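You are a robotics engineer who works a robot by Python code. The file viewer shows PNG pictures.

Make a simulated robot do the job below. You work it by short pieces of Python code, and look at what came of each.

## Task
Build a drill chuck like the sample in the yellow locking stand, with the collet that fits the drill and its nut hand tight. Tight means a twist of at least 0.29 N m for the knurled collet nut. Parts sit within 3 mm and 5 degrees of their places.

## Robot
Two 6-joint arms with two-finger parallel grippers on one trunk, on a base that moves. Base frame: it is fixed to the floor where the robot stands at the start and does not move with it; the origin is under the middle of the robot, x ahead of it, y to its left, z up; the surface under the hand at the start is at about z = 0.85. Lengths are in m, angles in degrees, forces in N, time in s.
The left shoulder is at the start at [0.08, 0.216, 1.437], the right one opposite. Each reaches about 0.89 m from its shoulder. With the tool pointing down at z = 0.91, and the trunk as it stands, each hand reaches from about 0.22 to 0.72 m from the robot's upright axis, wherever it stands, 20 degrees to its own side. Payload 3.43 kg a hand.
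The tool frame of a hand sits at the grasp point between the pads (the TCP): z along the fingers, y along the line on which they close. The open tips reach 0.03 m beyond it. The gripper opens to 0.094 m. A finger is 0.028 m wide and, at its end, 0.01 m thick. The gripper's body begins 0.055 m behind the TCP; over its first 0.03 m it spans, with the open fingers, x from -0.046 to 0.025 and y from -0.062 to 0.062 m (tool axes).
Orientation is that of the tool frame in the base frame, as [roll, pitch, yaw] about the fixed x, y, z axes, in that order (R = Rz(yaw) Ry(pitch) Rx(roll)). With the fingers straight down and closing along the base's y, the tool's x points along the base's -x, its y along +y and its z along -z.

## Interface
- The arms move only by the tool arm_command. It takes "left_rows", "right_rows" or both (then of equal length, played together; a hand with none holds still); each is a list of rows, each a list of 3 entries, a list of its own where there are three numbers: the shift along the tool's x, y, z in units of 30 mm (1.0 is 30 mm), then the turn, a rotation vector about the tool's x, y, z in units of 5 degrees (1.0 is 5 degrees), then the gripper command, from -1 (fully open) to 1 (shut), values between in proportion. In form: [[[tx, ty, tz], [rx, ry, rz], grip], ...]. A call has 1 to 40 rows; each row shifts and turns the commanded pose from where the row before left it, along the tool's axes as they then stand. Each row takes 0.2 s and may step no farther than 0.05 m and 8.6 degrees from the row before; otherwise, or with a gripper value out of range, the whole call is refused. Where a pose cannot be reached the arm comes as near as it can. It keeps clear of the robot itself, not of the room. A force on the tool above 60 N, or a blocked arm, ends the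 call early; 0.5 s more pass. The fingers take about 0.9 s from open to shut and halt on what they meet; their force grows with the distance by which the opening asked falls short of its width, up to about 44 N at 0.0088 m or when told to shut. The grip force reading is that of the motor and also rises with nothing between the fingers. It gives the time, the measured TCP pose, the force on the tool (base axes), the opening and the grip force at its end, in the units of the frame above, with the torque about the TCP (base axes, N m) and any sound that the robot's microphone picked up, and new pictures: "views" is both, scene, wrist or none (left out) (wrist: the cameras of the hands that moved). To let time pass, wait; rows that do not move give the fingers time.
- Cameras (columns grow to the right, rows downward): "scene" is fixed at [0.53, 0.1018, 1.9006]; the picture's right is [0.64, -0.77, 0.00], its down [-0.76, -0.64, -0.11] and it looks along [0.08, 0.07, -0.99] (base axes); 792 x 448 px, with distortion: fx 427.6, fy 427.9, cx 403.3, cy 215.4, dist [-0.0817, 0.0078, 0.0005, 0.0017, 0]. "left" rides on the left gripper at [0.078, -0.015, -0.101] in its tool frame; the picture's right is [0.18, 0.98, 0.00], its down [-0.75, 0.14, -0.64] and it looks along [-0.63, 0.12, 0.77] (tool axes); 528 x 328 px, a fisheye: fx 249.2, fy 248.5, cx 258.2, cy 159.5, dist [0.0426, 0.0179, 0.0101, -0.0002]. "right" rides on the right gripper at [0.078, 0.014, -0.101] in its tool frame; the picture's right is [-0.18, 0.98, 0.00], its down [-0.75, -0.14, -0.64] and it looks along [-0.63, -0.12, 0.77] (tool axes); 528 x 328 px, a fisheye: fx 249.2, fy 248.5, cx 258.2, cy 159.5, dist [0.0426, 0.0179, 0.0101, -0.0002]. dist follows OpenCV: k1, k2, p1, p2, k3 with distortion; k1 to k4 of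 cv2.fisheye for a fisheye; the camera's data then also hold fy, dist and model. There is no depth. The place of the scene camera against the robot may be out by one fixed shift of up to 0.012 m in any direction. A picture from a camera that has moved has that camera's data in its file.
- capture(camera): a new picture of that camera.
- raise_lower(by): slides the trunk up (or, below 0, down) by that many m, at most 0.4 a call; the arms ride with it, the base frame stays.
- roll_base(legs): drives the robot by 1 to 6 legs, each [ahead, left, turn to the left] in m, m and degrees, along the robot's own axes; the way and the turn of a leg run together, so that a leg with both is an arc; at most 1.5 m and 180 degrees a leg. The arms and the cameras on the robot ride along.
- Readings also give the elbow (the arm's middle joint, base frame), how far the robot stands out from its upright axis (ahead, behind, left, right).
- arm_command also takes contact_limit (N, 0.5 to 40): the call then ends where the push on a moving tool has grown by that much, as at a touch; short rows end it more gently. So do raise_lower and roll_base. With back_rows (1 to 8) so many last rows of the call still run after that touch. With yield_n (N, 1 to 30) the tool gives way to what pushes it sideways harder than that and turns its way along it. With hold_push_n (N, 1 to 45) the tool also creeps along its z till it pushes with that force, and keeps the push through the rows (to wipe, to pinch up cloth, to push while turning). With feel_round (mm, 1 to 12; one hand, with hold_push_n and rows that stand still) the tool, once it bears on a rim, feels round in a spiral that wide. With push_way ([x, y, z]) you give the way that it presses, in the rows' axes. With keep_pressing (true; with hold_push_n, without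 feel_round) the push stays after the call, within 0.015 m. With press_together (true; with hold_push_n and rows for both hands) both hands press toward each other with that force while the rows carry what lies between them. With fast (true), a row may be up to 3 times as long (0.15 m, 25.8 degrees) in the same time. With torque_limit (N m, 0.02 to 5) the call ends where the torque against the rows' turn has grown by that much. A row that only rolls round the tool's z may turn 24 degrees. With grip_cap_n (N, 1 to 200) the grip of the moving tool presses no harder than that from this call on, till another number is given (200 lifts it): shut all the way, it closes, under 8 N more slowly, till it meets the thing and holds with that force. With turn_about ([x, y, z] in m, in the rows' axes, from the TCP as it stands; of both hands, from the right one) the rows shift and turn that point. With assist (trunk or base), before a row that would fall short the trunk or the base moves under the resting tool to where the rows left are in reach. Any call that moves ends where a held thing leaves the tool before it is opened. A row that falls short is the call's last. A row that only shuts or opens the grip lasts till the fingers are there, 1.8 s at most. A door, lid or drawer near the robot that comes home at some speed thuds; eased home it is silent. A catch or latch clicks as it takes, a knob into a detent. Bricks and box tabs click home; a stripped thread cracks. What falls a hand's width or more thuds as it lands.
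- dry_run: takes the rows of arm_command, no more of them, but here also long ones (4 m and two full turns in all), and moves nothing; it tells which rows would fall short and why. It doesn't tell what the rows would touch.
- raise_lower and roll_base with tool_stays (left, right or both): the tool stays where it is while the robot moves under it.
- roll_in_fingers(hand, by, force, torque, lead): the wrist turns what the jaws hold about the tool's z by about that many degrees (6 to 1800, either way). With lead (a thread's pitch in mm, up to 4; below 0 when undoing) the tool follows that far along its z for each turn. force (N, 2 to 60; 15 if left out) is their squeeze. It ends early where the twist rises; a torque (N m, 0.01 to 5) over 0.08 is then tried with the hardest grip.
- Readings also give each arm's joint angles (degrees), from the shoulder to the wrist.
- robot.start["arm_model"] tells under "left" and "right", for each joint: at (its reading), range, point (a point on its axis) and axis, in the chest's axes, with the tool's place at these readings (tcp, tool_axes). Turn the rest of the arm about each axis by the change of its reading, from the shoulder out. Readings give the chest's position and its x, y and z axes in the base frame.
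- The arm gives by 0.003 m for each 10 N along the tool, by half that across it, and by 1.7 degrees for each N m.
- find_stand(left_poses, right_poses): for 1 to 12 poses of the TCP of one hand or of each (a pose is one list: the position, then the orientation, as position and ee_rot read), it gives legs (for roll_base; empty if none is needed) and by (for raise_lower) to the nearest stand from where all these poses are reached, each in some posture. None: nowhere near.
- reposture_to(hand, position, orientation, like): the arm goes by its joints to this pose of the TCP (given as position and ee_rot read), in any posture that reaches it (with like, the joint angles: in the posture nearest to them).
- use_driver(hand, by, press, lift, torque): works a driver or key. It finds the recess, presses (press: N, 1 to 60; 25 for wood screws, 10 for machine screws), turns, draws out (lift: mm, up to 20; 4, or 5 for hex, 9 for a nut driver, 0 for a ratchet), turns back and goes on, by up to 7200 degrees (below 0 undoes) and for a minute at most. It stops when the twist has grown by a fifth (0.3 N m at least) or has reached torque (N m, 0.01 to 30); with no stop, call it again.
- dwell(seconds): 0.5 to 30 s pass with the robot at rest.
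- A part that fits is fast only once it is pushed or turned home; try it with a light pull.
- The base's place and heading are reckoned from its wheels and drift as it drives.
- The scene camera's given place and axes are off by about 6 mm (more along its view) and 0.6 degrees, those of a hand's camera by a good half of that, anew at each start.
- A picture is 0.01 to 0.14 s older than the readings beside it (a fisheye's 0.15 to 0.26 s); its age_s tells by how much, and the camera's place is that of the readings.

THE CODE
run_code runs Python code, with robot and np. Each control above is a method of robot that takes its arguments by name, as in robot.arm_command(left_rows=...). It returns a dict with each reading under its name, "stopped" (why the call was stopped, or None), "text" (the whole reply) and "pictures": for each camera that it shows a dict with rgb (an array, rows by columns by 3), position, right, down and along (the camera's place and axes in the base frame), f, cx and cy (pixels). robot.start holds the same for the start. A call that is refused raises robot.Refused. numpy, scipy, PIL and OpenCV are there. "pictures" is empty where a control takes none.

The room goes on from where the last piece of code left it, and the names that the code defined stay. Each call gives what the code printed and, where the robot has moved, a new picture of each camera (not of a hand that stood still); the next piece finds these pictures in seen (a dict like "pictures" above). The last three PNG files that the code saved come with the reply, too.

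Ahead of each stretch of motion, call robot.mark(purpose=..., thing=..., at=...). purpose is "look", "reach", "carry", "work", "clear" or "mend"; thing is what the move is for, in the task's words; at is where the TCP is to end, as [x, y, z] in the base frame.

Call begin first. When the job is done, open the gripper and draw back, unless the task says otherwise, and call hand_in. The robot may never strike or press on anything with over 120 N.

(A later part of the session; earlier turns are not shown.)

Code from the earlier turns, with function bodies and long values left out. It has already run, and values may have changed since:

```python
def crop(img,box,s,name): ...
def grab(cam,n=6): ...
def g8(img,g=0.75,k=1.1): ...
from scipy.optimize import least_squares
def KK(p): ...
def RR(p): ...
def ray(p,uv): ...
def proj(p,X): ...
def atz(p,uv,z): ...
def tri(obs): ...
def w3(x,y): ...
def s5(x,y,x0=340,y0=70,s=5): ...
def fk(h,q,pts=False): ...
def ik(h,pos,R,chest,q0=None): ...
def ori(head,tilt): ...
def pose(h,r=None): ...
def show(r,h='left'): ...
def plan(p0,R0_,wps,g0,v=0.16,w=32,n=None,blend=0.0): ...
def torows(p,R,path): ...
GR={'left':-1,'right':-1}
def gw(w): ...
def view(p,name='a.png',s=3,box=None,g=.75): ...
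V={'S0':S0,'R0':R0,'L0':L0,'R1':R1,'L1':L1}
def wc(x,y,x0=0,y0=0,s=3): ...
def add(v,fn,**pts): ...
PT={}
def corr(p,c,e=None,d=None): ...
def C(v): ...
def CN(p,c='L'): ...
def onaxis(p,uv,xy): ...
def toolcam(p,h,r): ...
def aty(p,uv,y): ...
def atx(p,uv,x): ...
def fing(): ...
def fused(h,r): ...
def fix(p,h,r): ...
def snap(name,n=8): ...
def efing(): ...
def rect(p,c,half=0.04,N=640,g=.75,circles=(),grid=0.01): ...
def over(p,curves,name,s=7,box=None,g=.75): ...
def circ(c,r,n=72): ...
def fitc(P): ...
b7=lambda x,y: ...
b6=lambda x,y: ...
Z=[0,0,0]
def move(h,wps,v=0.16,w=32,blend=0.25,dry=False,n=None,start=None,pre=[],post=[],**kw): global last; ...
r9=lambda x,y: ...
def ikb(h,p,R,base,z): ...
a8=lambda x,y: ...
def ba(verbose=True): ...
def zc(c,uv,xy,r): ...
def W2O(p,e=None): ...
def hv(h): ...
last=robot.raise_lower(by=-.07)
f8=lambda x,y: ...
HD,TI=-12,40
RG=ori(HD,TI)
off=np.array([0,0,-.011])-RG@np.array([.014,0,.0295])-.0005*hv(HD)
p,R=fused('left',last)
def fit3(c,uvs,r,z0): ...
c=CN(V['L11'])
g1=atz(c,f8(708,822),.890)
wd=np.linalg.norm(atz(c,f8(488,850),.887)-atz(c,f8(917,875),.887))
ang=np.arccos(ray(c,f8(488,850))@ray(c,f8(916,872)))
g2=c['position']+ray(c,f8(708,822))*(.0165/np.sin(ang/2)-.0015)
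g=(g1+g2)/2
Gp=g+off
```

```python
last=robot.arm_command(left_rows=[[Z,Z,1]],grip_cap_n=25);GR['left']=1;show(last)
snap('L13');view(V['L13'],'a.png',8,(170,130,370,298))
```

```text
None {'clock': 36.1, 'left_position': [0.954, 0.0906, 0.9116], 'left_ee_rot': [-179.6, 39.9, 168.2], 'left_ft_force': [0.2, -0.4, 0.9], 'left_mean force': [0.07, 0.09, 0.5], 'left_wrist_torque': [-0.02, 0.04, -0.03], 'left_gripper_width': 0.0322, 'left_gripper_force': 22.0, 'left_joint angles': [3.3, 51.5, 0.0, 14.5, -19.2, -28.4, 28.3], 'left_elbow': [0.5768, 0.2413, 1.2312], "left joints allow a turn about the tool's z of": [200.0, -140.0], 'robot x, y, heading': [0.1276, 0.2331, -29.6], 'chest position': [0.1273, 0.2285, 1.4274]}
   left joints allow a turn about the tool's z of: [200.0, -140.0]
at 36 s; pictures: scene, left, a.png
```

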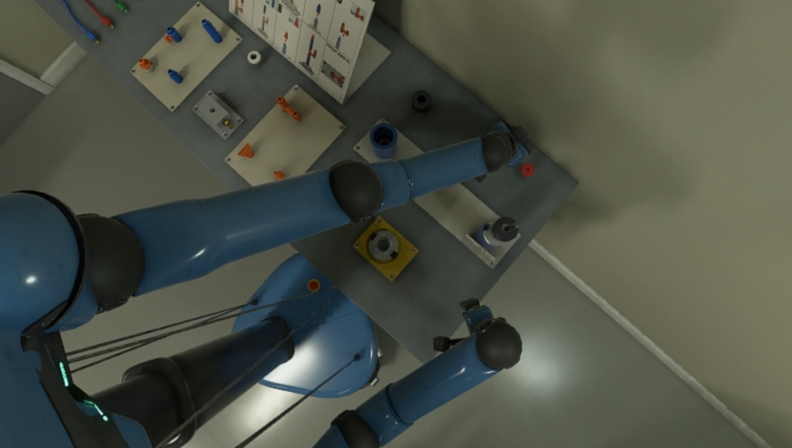

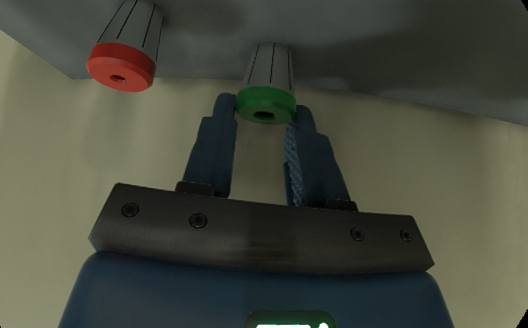

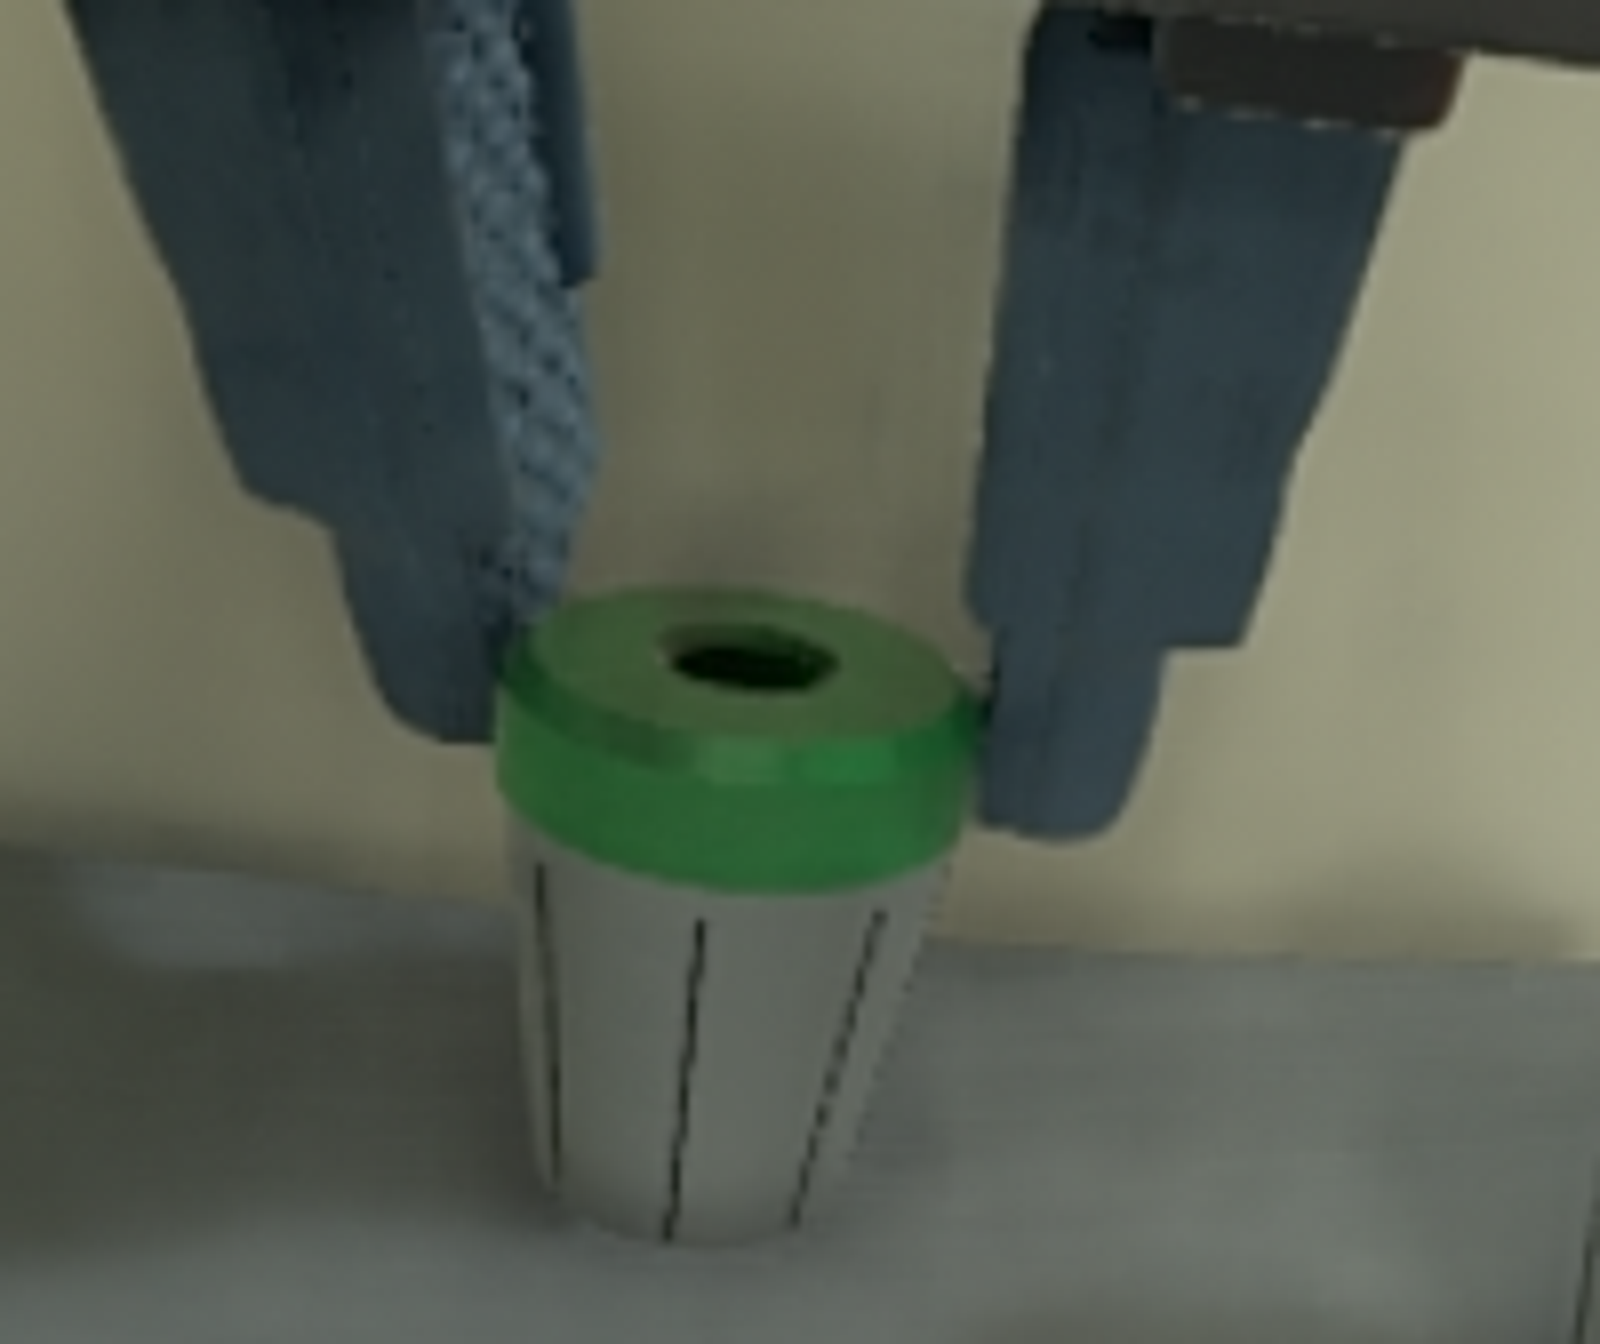

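```python
c=CN(V['L13']);f8=lambda x,y:wc(x,y,170,130,8)
ang=np.arccos(ray(c,f8(499,680))@ray(c,f8(981,722)));g2=c['position']+ray(c,f8(745,656))*(.0165/np.sin(ang/2)-.001);print(g2,g2-V['L13']['tcp'])
ctool=V['L13']['R'].T@(g2-V['L13']['tcp']);print(ctool)
M=W2O(PT['mouth']);RC=ori(-35,40);T=M+[0,0,.052]-RC@ctool;print(M,T)
robot.mark(purpose='carry',thing='green collet to the holder',at=T.tolist())
last=robot.raise_lower(by=.078);show(last)
assert last['stopped'] is None and last['left_gripper_width']>.03
wps=[([.85,.125,1.10],ori(-18,40),1),([.60,.162,1.113],ori(-32,40),1),(T,RC,1)]
move('left',wps,dry=True);move('left',wps,v=.16)
snap('L14');view(V['L14'],'a.png',8,(170,160,370,328))
```

```text
[0.9597 0.0898 0.8916] [ 0.0058 -0.0009 -0.0197]
[0.0081 0.0004 0.0188]
[0.5519 0.1638 1.0332] [0.5469 0.1669 1.1048]
None {'clock': 37.6, 'left_position': [0.9535, 0.0907, 0.9865], 'left_ee_rot': [-179.8, 39.6, 168.3], 'left_ft_force': [-0.1, 0.8, -1.6], 'left_wrist_torque': [0.02, 0.05, 0.01], 'left_gripper_width': 0.0322, 'left_gripper_force': 21.9, 'left_joint angles': [3.3, 51.1, 0.0, 15.3, -19.1, -28.9, 28.1], 'left_elbow': [0.5774, 0.2405, 1.3051], 'robot x, y, heading': [0.1276, 0.2331, -29.6], 'chest position': [0.1293, 0.2294, 1.5054]}
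17 every row is in reach
None {'clock': 41.5, 'left_position': [0.5474, 0.167, 1.1051], 'left_ee_rot': [180.0, 40.1, 144.7], 'left_ft_force': [0.4, 0.1, -1.3], 'left_wrist_torque': [0.02, -0.01, -0.01], 'left_gripper_width': 0.0322, 'left_gripper_force': 21.6, 'left_joint angles': [-15.4, -23.8, 0.0, 139.3, -6.6, -75.9, 9.1], 'left_elbow': [0.2257, 0.4556, 1.1601], "left joints allow a turn about the tool's z of": [180.0, -160.0], 'robot x, y, heading': [0.1276, 0.2331, -29.6], 'chest position': [0.1291, 0.2297, 1.5054]}
   left joints allow a turn about the tool's z of: [180.0, -160.0]
fused [0.5474 0.1671 1.1053] err mm [0.5 0.2 0.5] deg [-0.03 -0.11 -0.25]
at 41 s; pictures: scene, right, left, a.png
```

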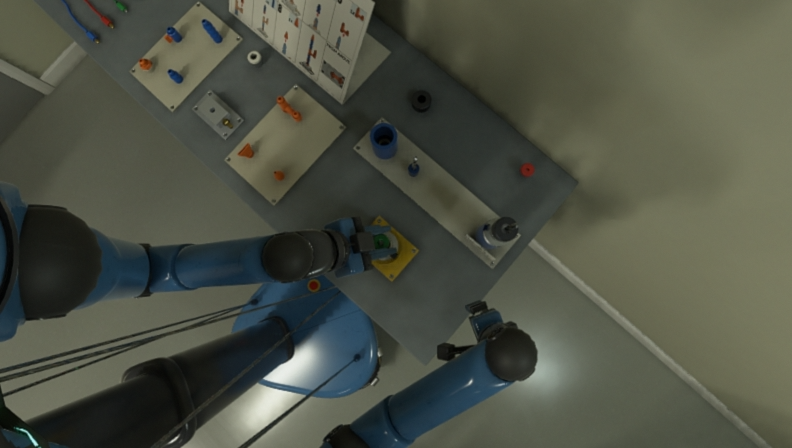

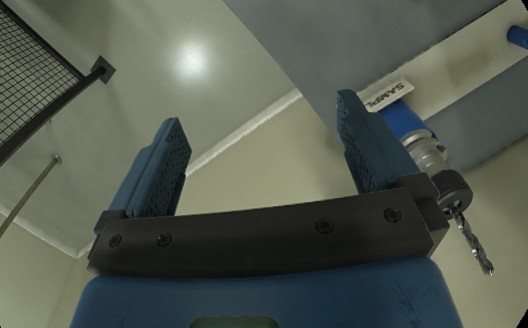

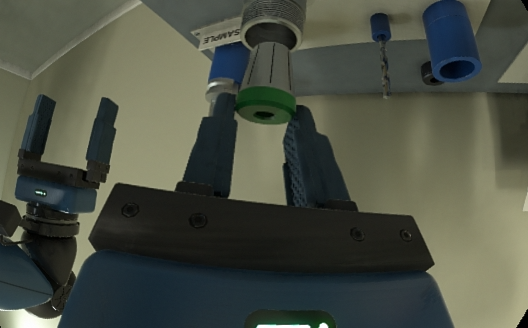

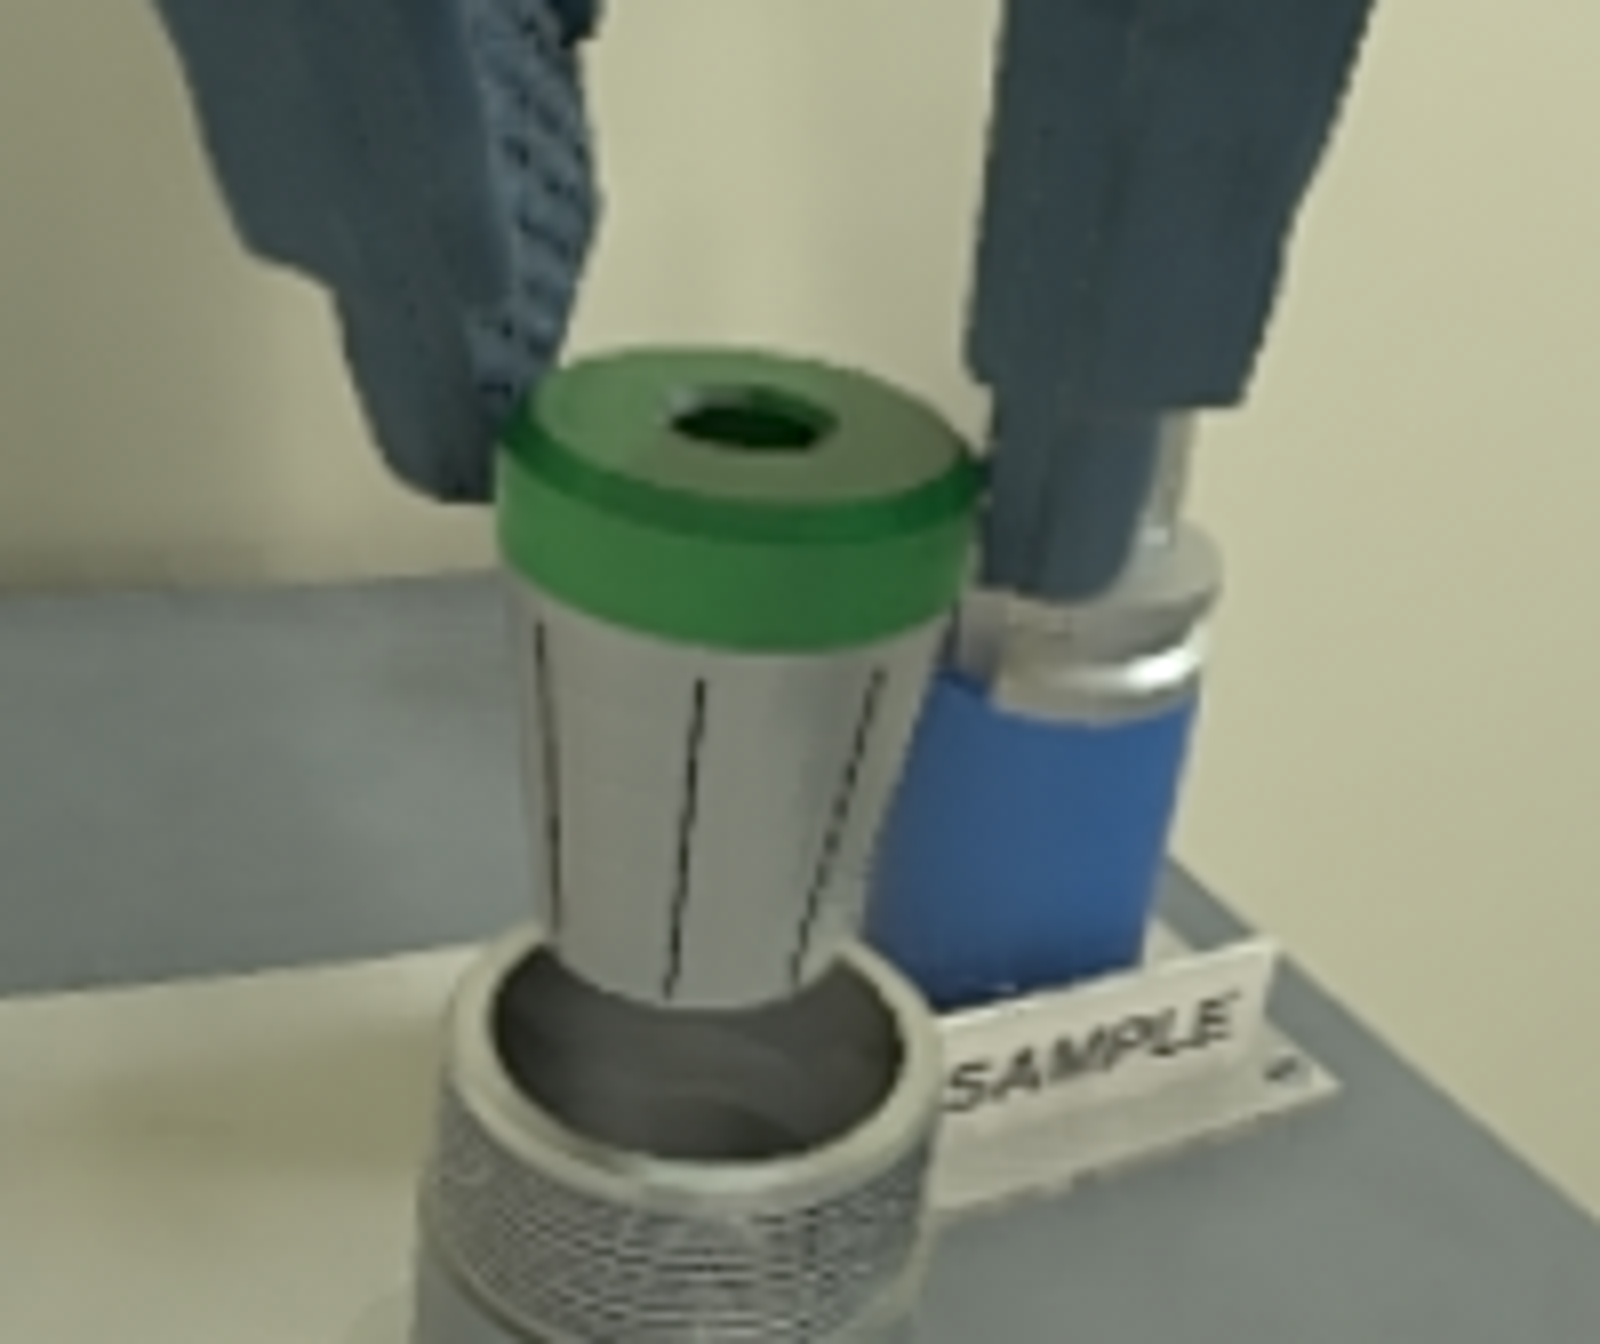

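```python
c=CN(V['L14']);f8=lambda x,y:wc(x,y,170,160,8)
rim=[f8(*q) for q in [(535,945),(492,1010),(520,1085),(600,1140),(710,1163),(820,1146),(885,1100),(904,1050),(880,990),(842,955)]]
m=fit3(c,rim,.016,1.033);print('mouth',m,fitc(np.array([atz(c,q,1.0332) for q in rim])))
top=V['L14']['tcp']+V['L14']['R']@ctool;print('collet top',top)
print('collet bottom',fitc(np.array([atz(c,f8(*q),top[2]-.04) for q in [(540,938),(580,980),(640,1003),(710,1010),(780,998),(835,960)]])))
over(c,[circ(m,.016),circ(top-[0,0,.04],.0118),circ(top-[0,0,.01],.0165),circ([*top[:2],1.0332],.016)],'a.png',8,(170,160,370,328))
```

```text
mouth [0.5514 0.1626 1.0344] (array([0.5528, 0.1618, 0.0162]), np.float64(0.0001))
collet top [0.5522 0.164  1.0857]
collet bottom (array([0.551 , 0.1649, 0.0116]), np.float64(0.0002))
at 41 s; pictures: a.png
```

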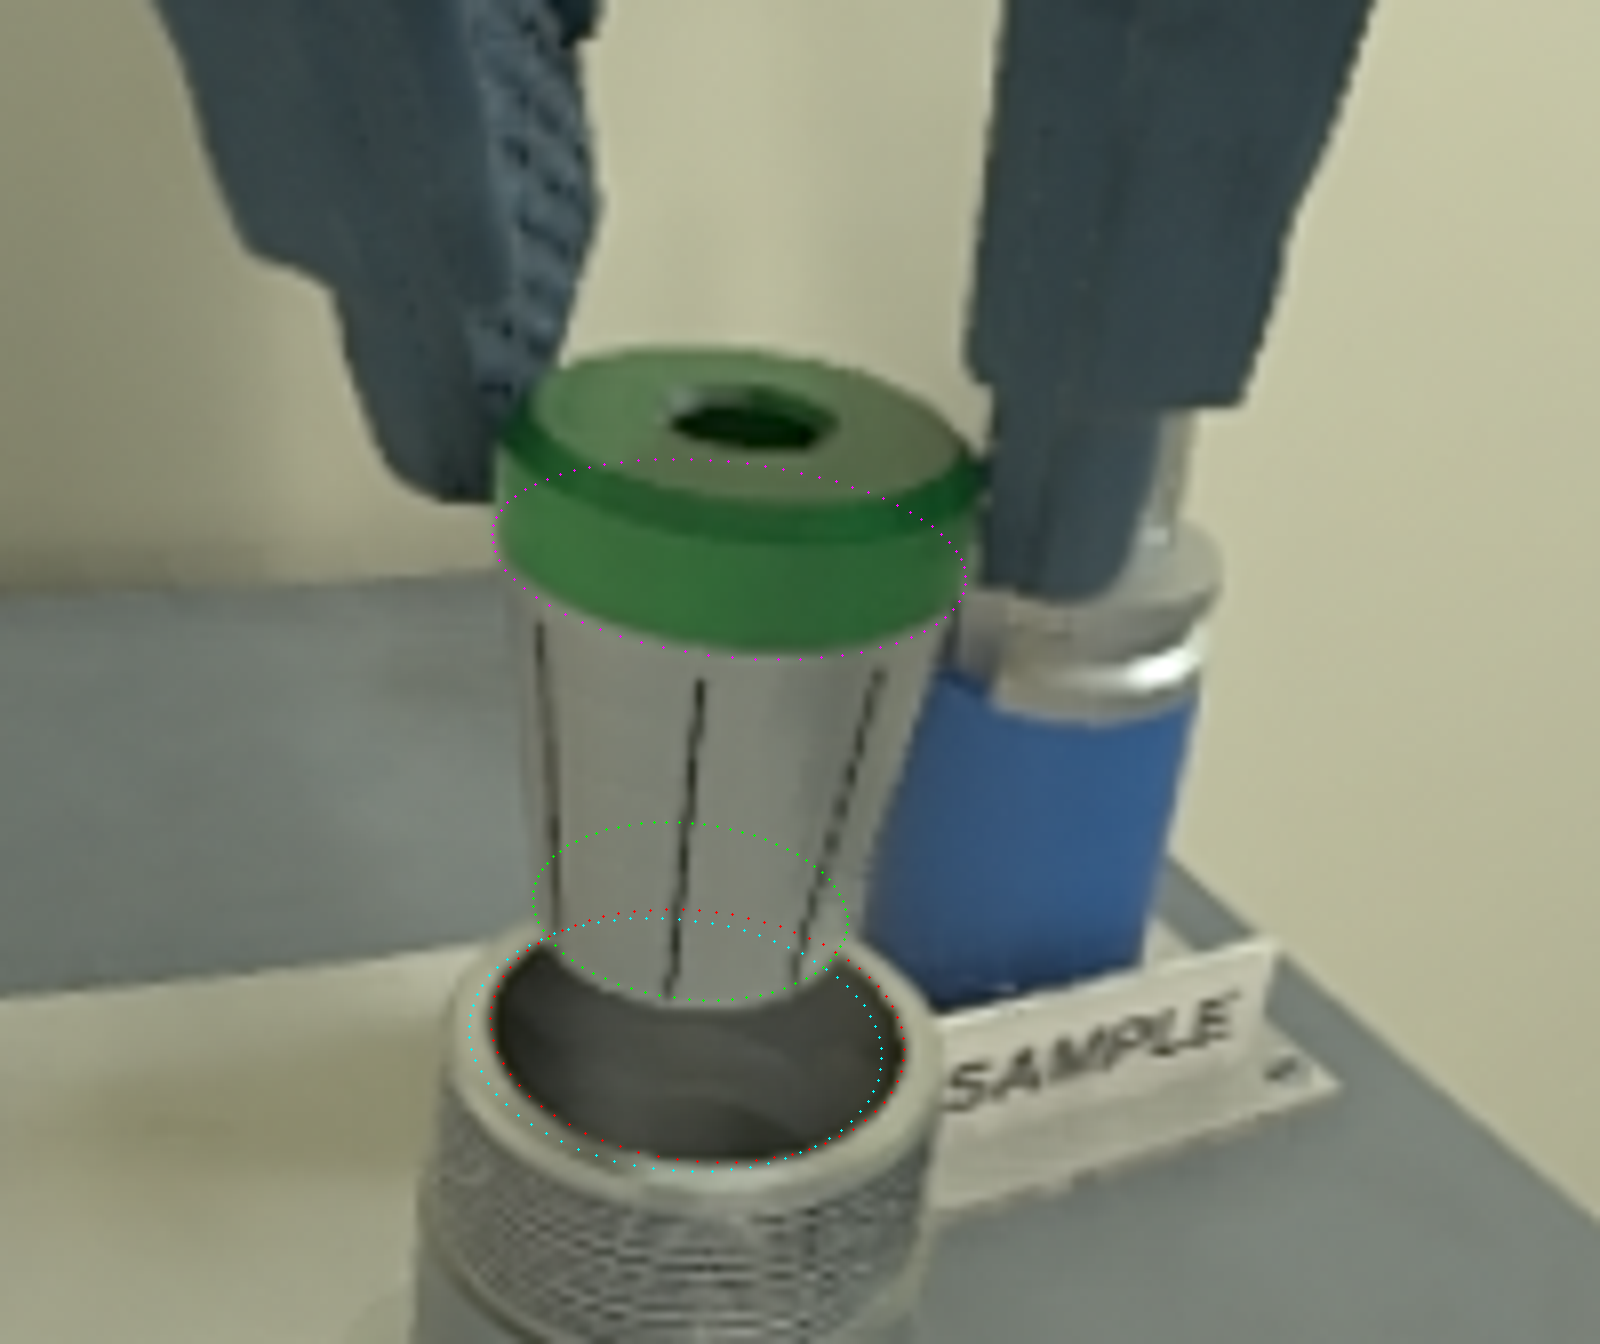

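```python
p,R=fused('left',last)
robot.mark(purpose='carry',thing='green collet into the holder',at=(p+[0,-.002,-.042]).tolist())
move('left',[(p+[0,-.0019,-.008],R,1),(p+[0,-.0019,-.047],R,1)],v=.025,contact_limit=7)
snap('L15');view(V['L15'],'a.png',8,(170,160,370,328))
```

```text
stopped in row 12 (left hand): the force on the tool changed by as much as was asked; the commanded pose now lies on the row's line, as far along as the tool got {'clock': 44.3, 'left_position': [0.5473, 0.1644, 1.0662], 'left_ee_rot': [179.8, 40.0, 144.7], 'left_ft_force': [0.6, 0.4, -1.6], 'left_wrist_torque': [0.04, 0.01, -0.01], 'left_gripper_width': 0.0322, 'left_gripper_force': 21.5, 'left_joint angles': [-15.6, -25.4, 0.0, 133.0, -7.0, -68.2, 10.3], 'left_elbow': [0.2171, 0.4668, 1.1602], "left joints allow a turn about the tool's z of": [180.0, -160.0], 'robot x, y, heading': [0.1277, 0.233, -29.6], 'chest position': [0.1293, 0.2298, 1.5053]}
   left joints allow a turn about the tool's z of: [180.0, -160.0]
   stopped in row 12 (left hand): the force on the tool changed by as much as was asked; the commanded pose now lies on the row's line, as far along as the tool got
fused [0.5475 0.1649 1.0661] err mm [ 0.1 -0.4  7.8] deg [0.14 0.04 0.09]
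at 44 s; pictures: scene, left, a.png
```

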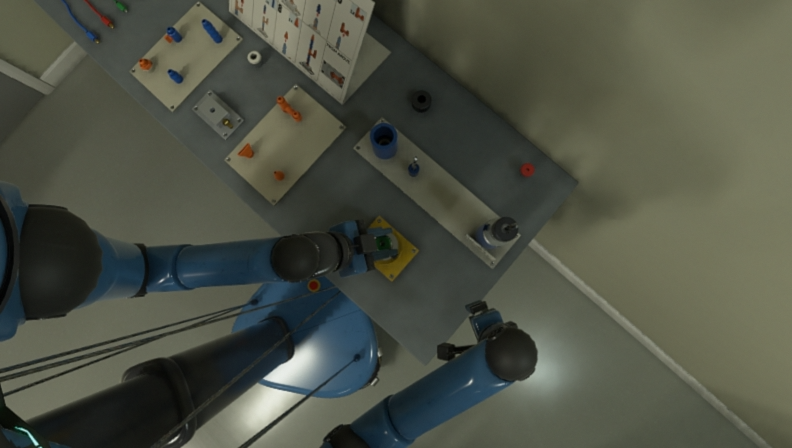

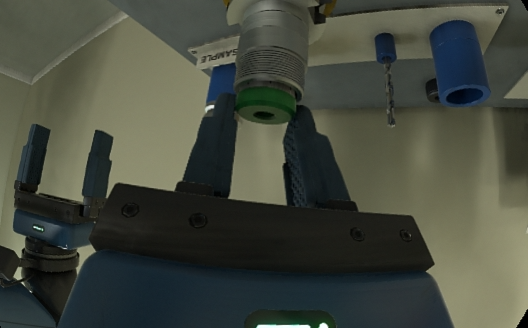

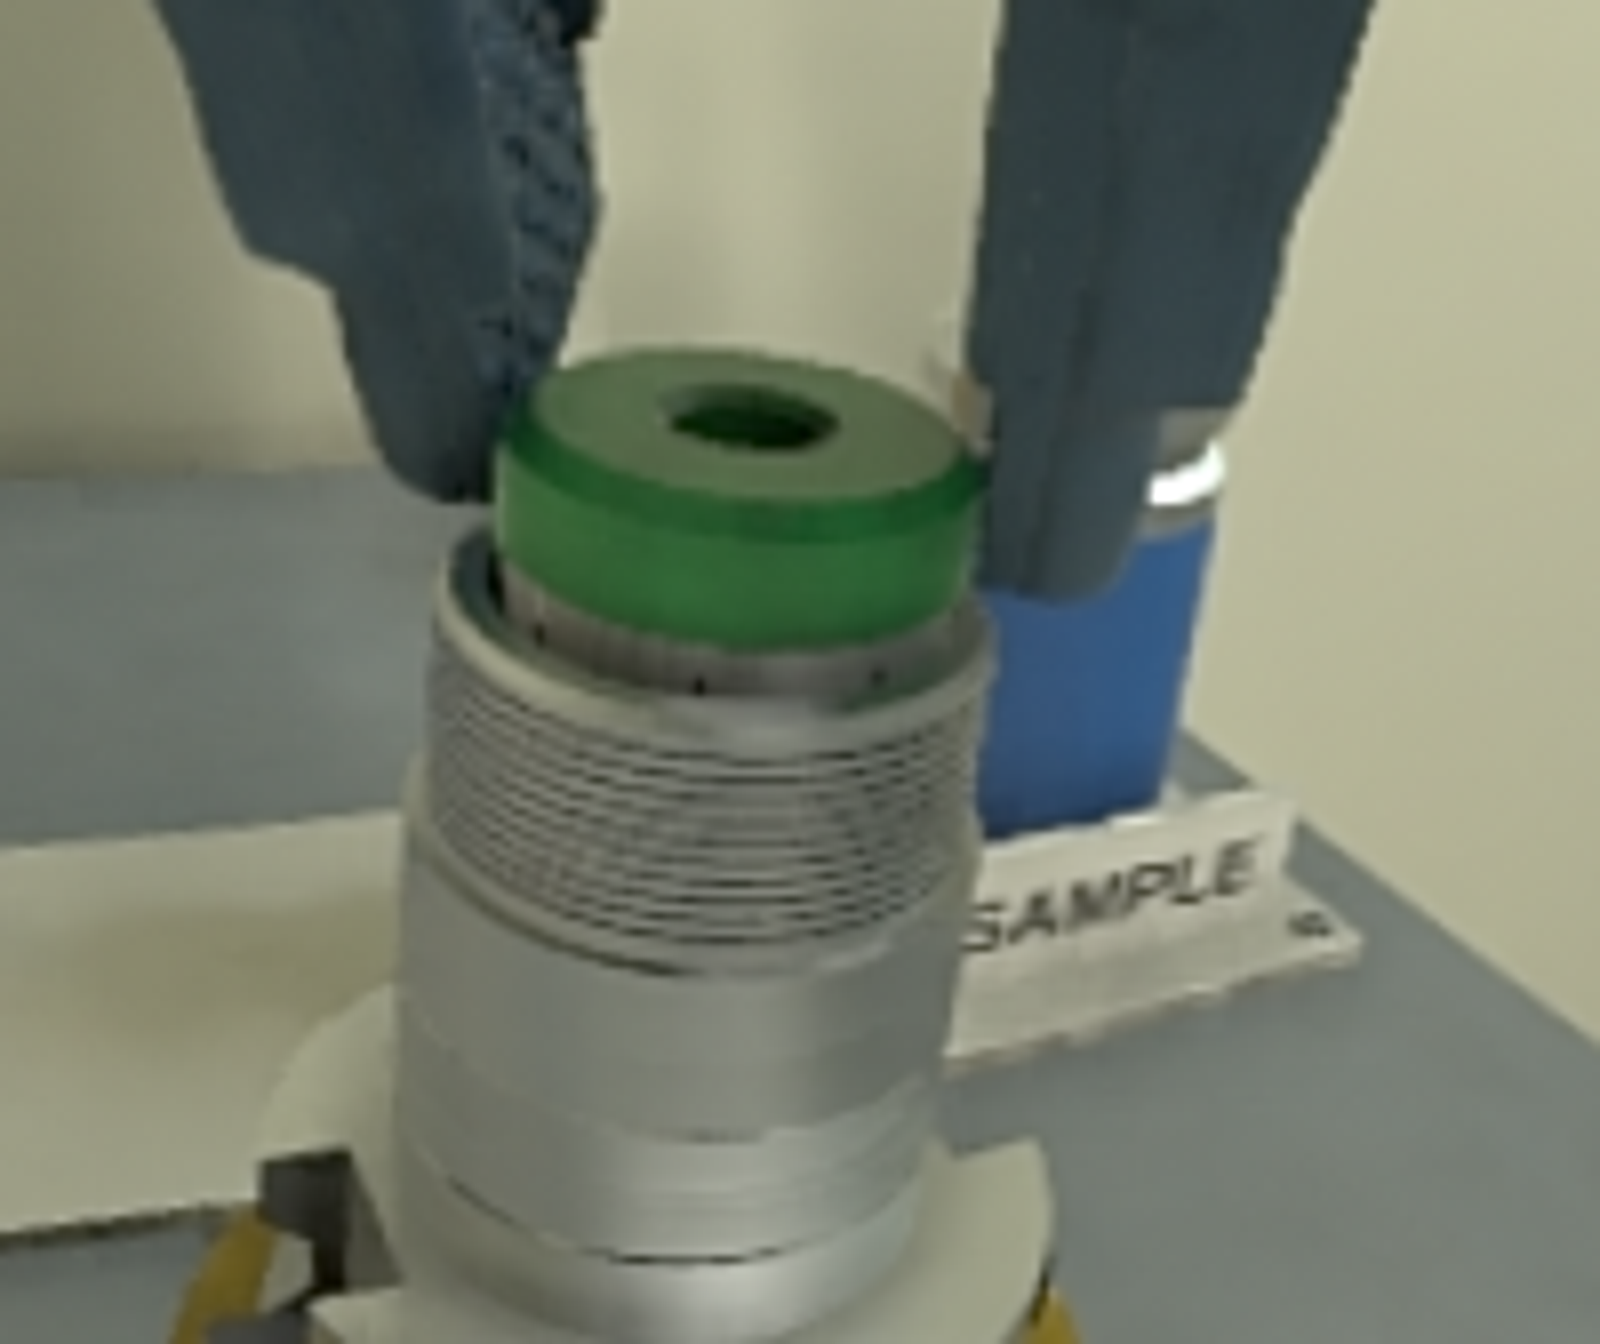

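```python
D=W2O((PT['sock']+PT['tip'])/2);print(D)
HD,TI=-18,24;RDr=ori(HD,TI)
p,R=fused('left',last)
robot.mark(purpose='clear',thing='green collet in the holder',at=(p+[0,0,.03]).tolist())
move('left',[(p+[.002,.001,.032],ori(-33,37),gw(.05))],pre=[[Z,Z,gw(.05)]],v=.09)
snap('L16');view(V['L16'],'a.png',8,(170,160,370,328))
```

```text
[0.7429 0.2364 0.9385]
None {'clock': 46.1, 'left_position': [0.5491, 0.1664, 1.0976], 'left_ee_rot': [-179.9, 37.5, 146.9], 'left_ft_force': [-0.6, -0.1, 0.6], 'left_wrist_torque': [0.0, -0.01, 0.0], 'left_gripper_width': 0.0501, 'left_gripper_force': 0.1, 'left_joint angles': [-15.7, -22.2, 0.0, 138.0, -7.5, -79.0, 11.2], 'left_elbow': [0.2311, 0.4503, 1.1566], "left joints allow a turn about the tool's z of": [180.0, -160.0], 'robot x, y, heading': [0.1276, 0.2331, -29.6], 'chest position': [0.129, 0.2295, 1.5054]}
   left joints allow a turn about the tool's z of: [180.0, -160.0]
fused [0.5492 0.1668 1.0979] err mm [-0.3  0.9 -0.3] deg [-0.33 -0.39 -0.13]
at 46 s; pictures: scene, left, a.png
```

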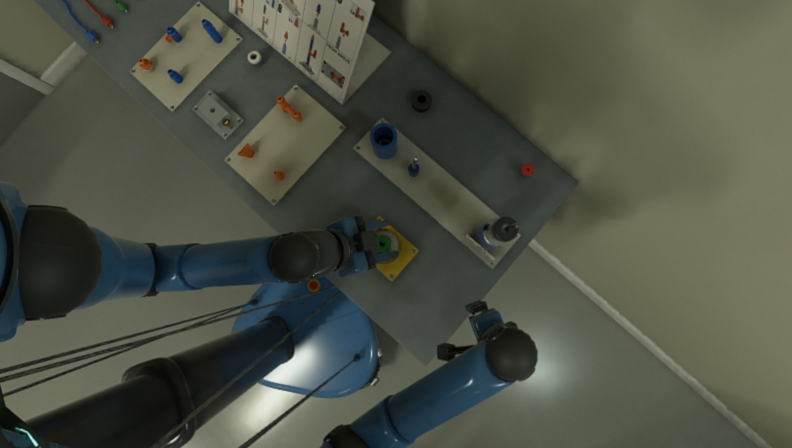

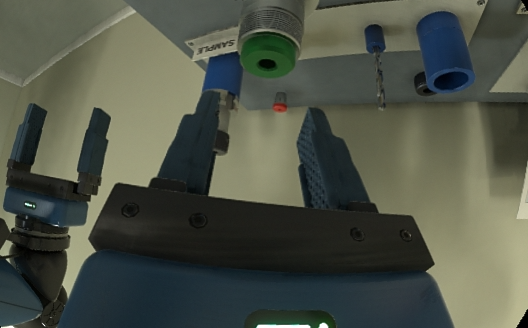

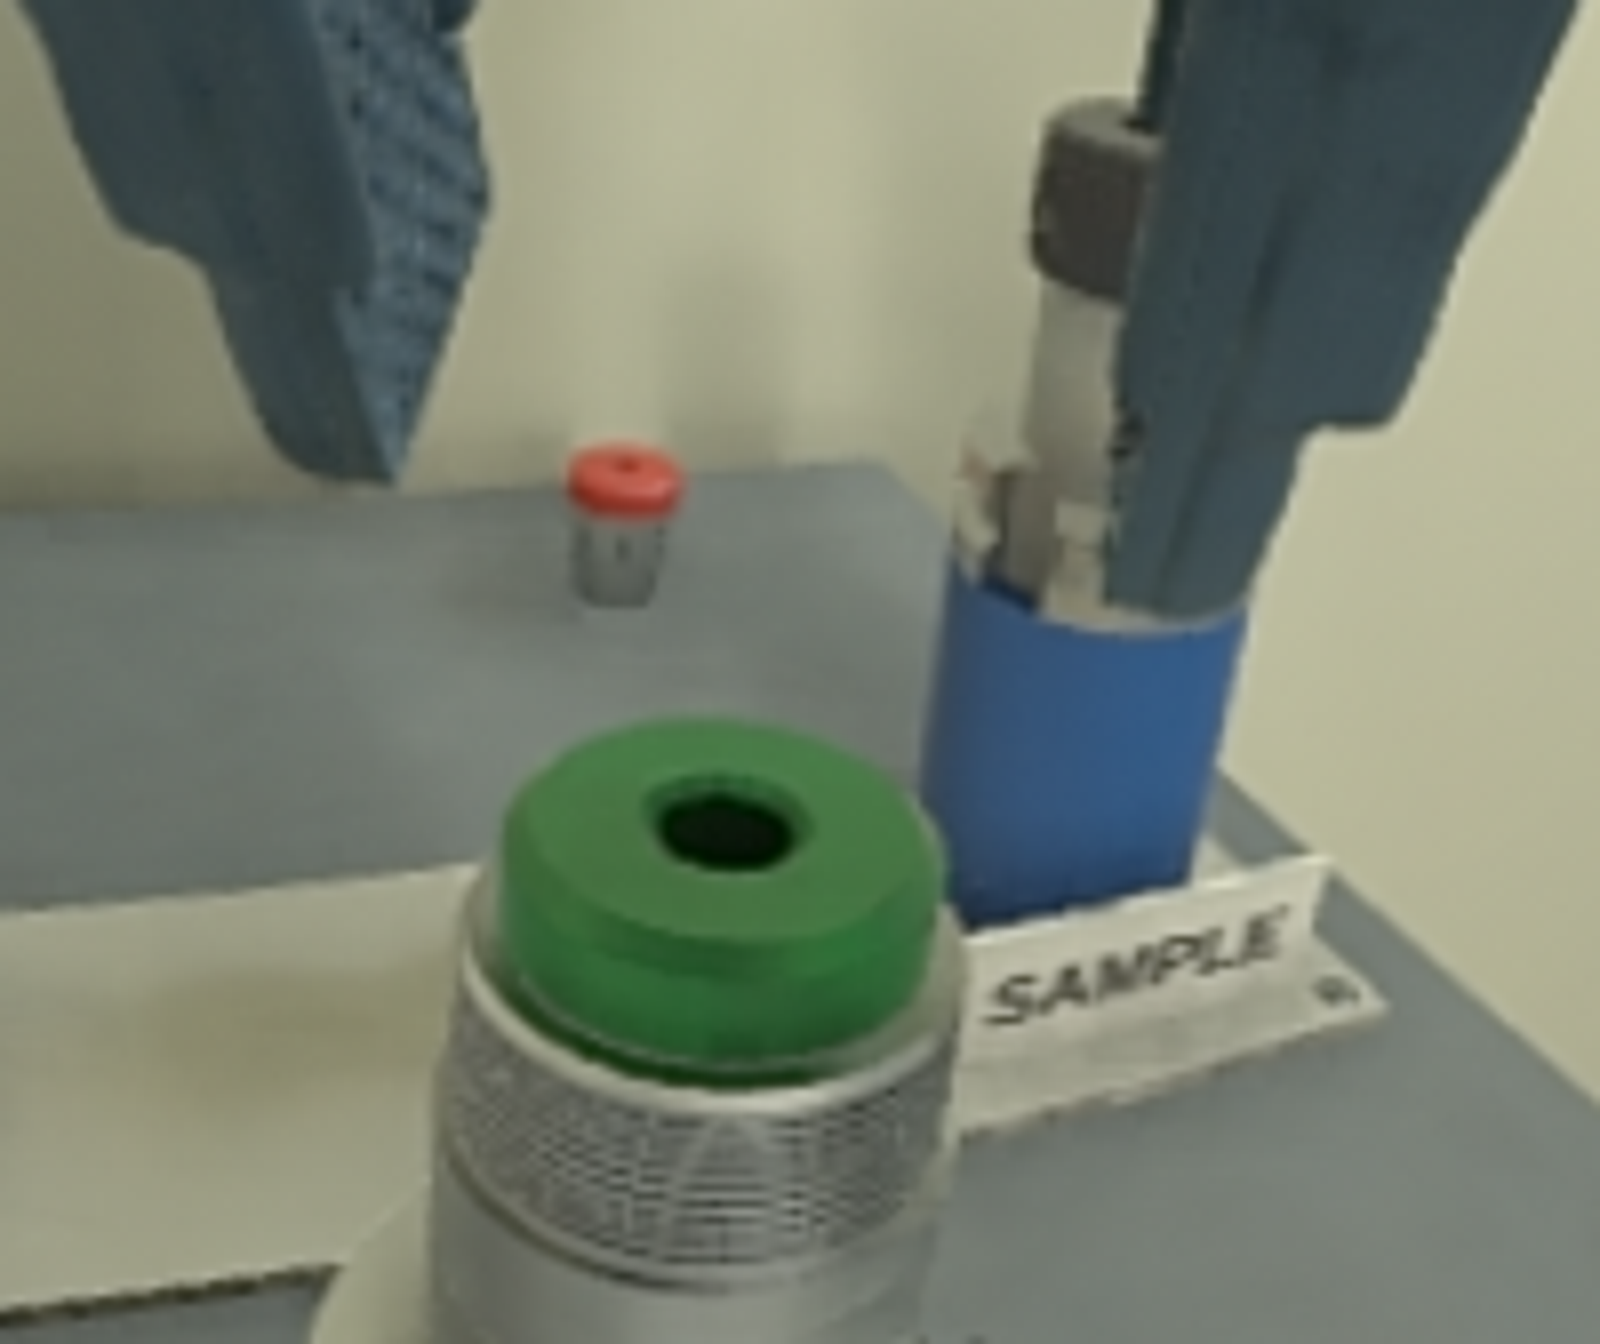

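```python
c=CN(V['L16']);ang=np.arccos(ray(c,f8(502,835))@ray(c,f8(944,872)));print('collet top',c['position']+ray(c,f8(729,822))*(.0165/np.sin(ang/2)-.0012),atz(c,f8(729,822),1.0442))
Gd=np.array([D[0],D[1],.95]);pre_=Gd-.028*hv(HD)+[0,0,.04]
robot.mark(purpose='reach',thing='drill',at=Gd.tolist())
move('left',[([.63,.215,1.085],ori(-25,30),gw(.045)),(pre_,RDr,gw(.04))],v=.15)
snap('L17');view(V['L17'],'a.png',7,(170,120,370,328));view(V['L16'],'b.png',10,(30,200,180,328))
```

```text
collet top [0.5524 0.1625 1.0447] [0.5531 0.1621 1.0442]
None {'clock': 48.4, 'left_position': [0.7166, 0.2452, 0.9901], 'left_ee_rot': [179.6, 23.5, 161.9], 'left_ft_force': [0.6, 0.2, 1.0], 'left_wrist_torque': [-0.01, -0.01, -0.01], 'left_gripper_width': 0.0404, 'left_gripper_force': 0.1, 'left_joint angles': [11.7, -0.8, 0.0, 103.7, -0.3, -79.3, -0.1], 'left_elbow': [0.3339, 0.3652, 1.1407], "left joints allow a turn about the tool's z of": [170.0, -170.0], 'robot x, y, heading': [0.1276, 0.2331, -29.6], 'chest position': [0.129, 0.2296, 1.5054]}
   left joints allow a turn about the tool's z of: [170.0, -170.0]
fused [0.7164 0.2455 0.99  ] err mm [ 0.1  0.5 -0. ] deg [0.48 0.33 0.07]
at 48 s; pictures: scene, left, a.png, b.png
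```

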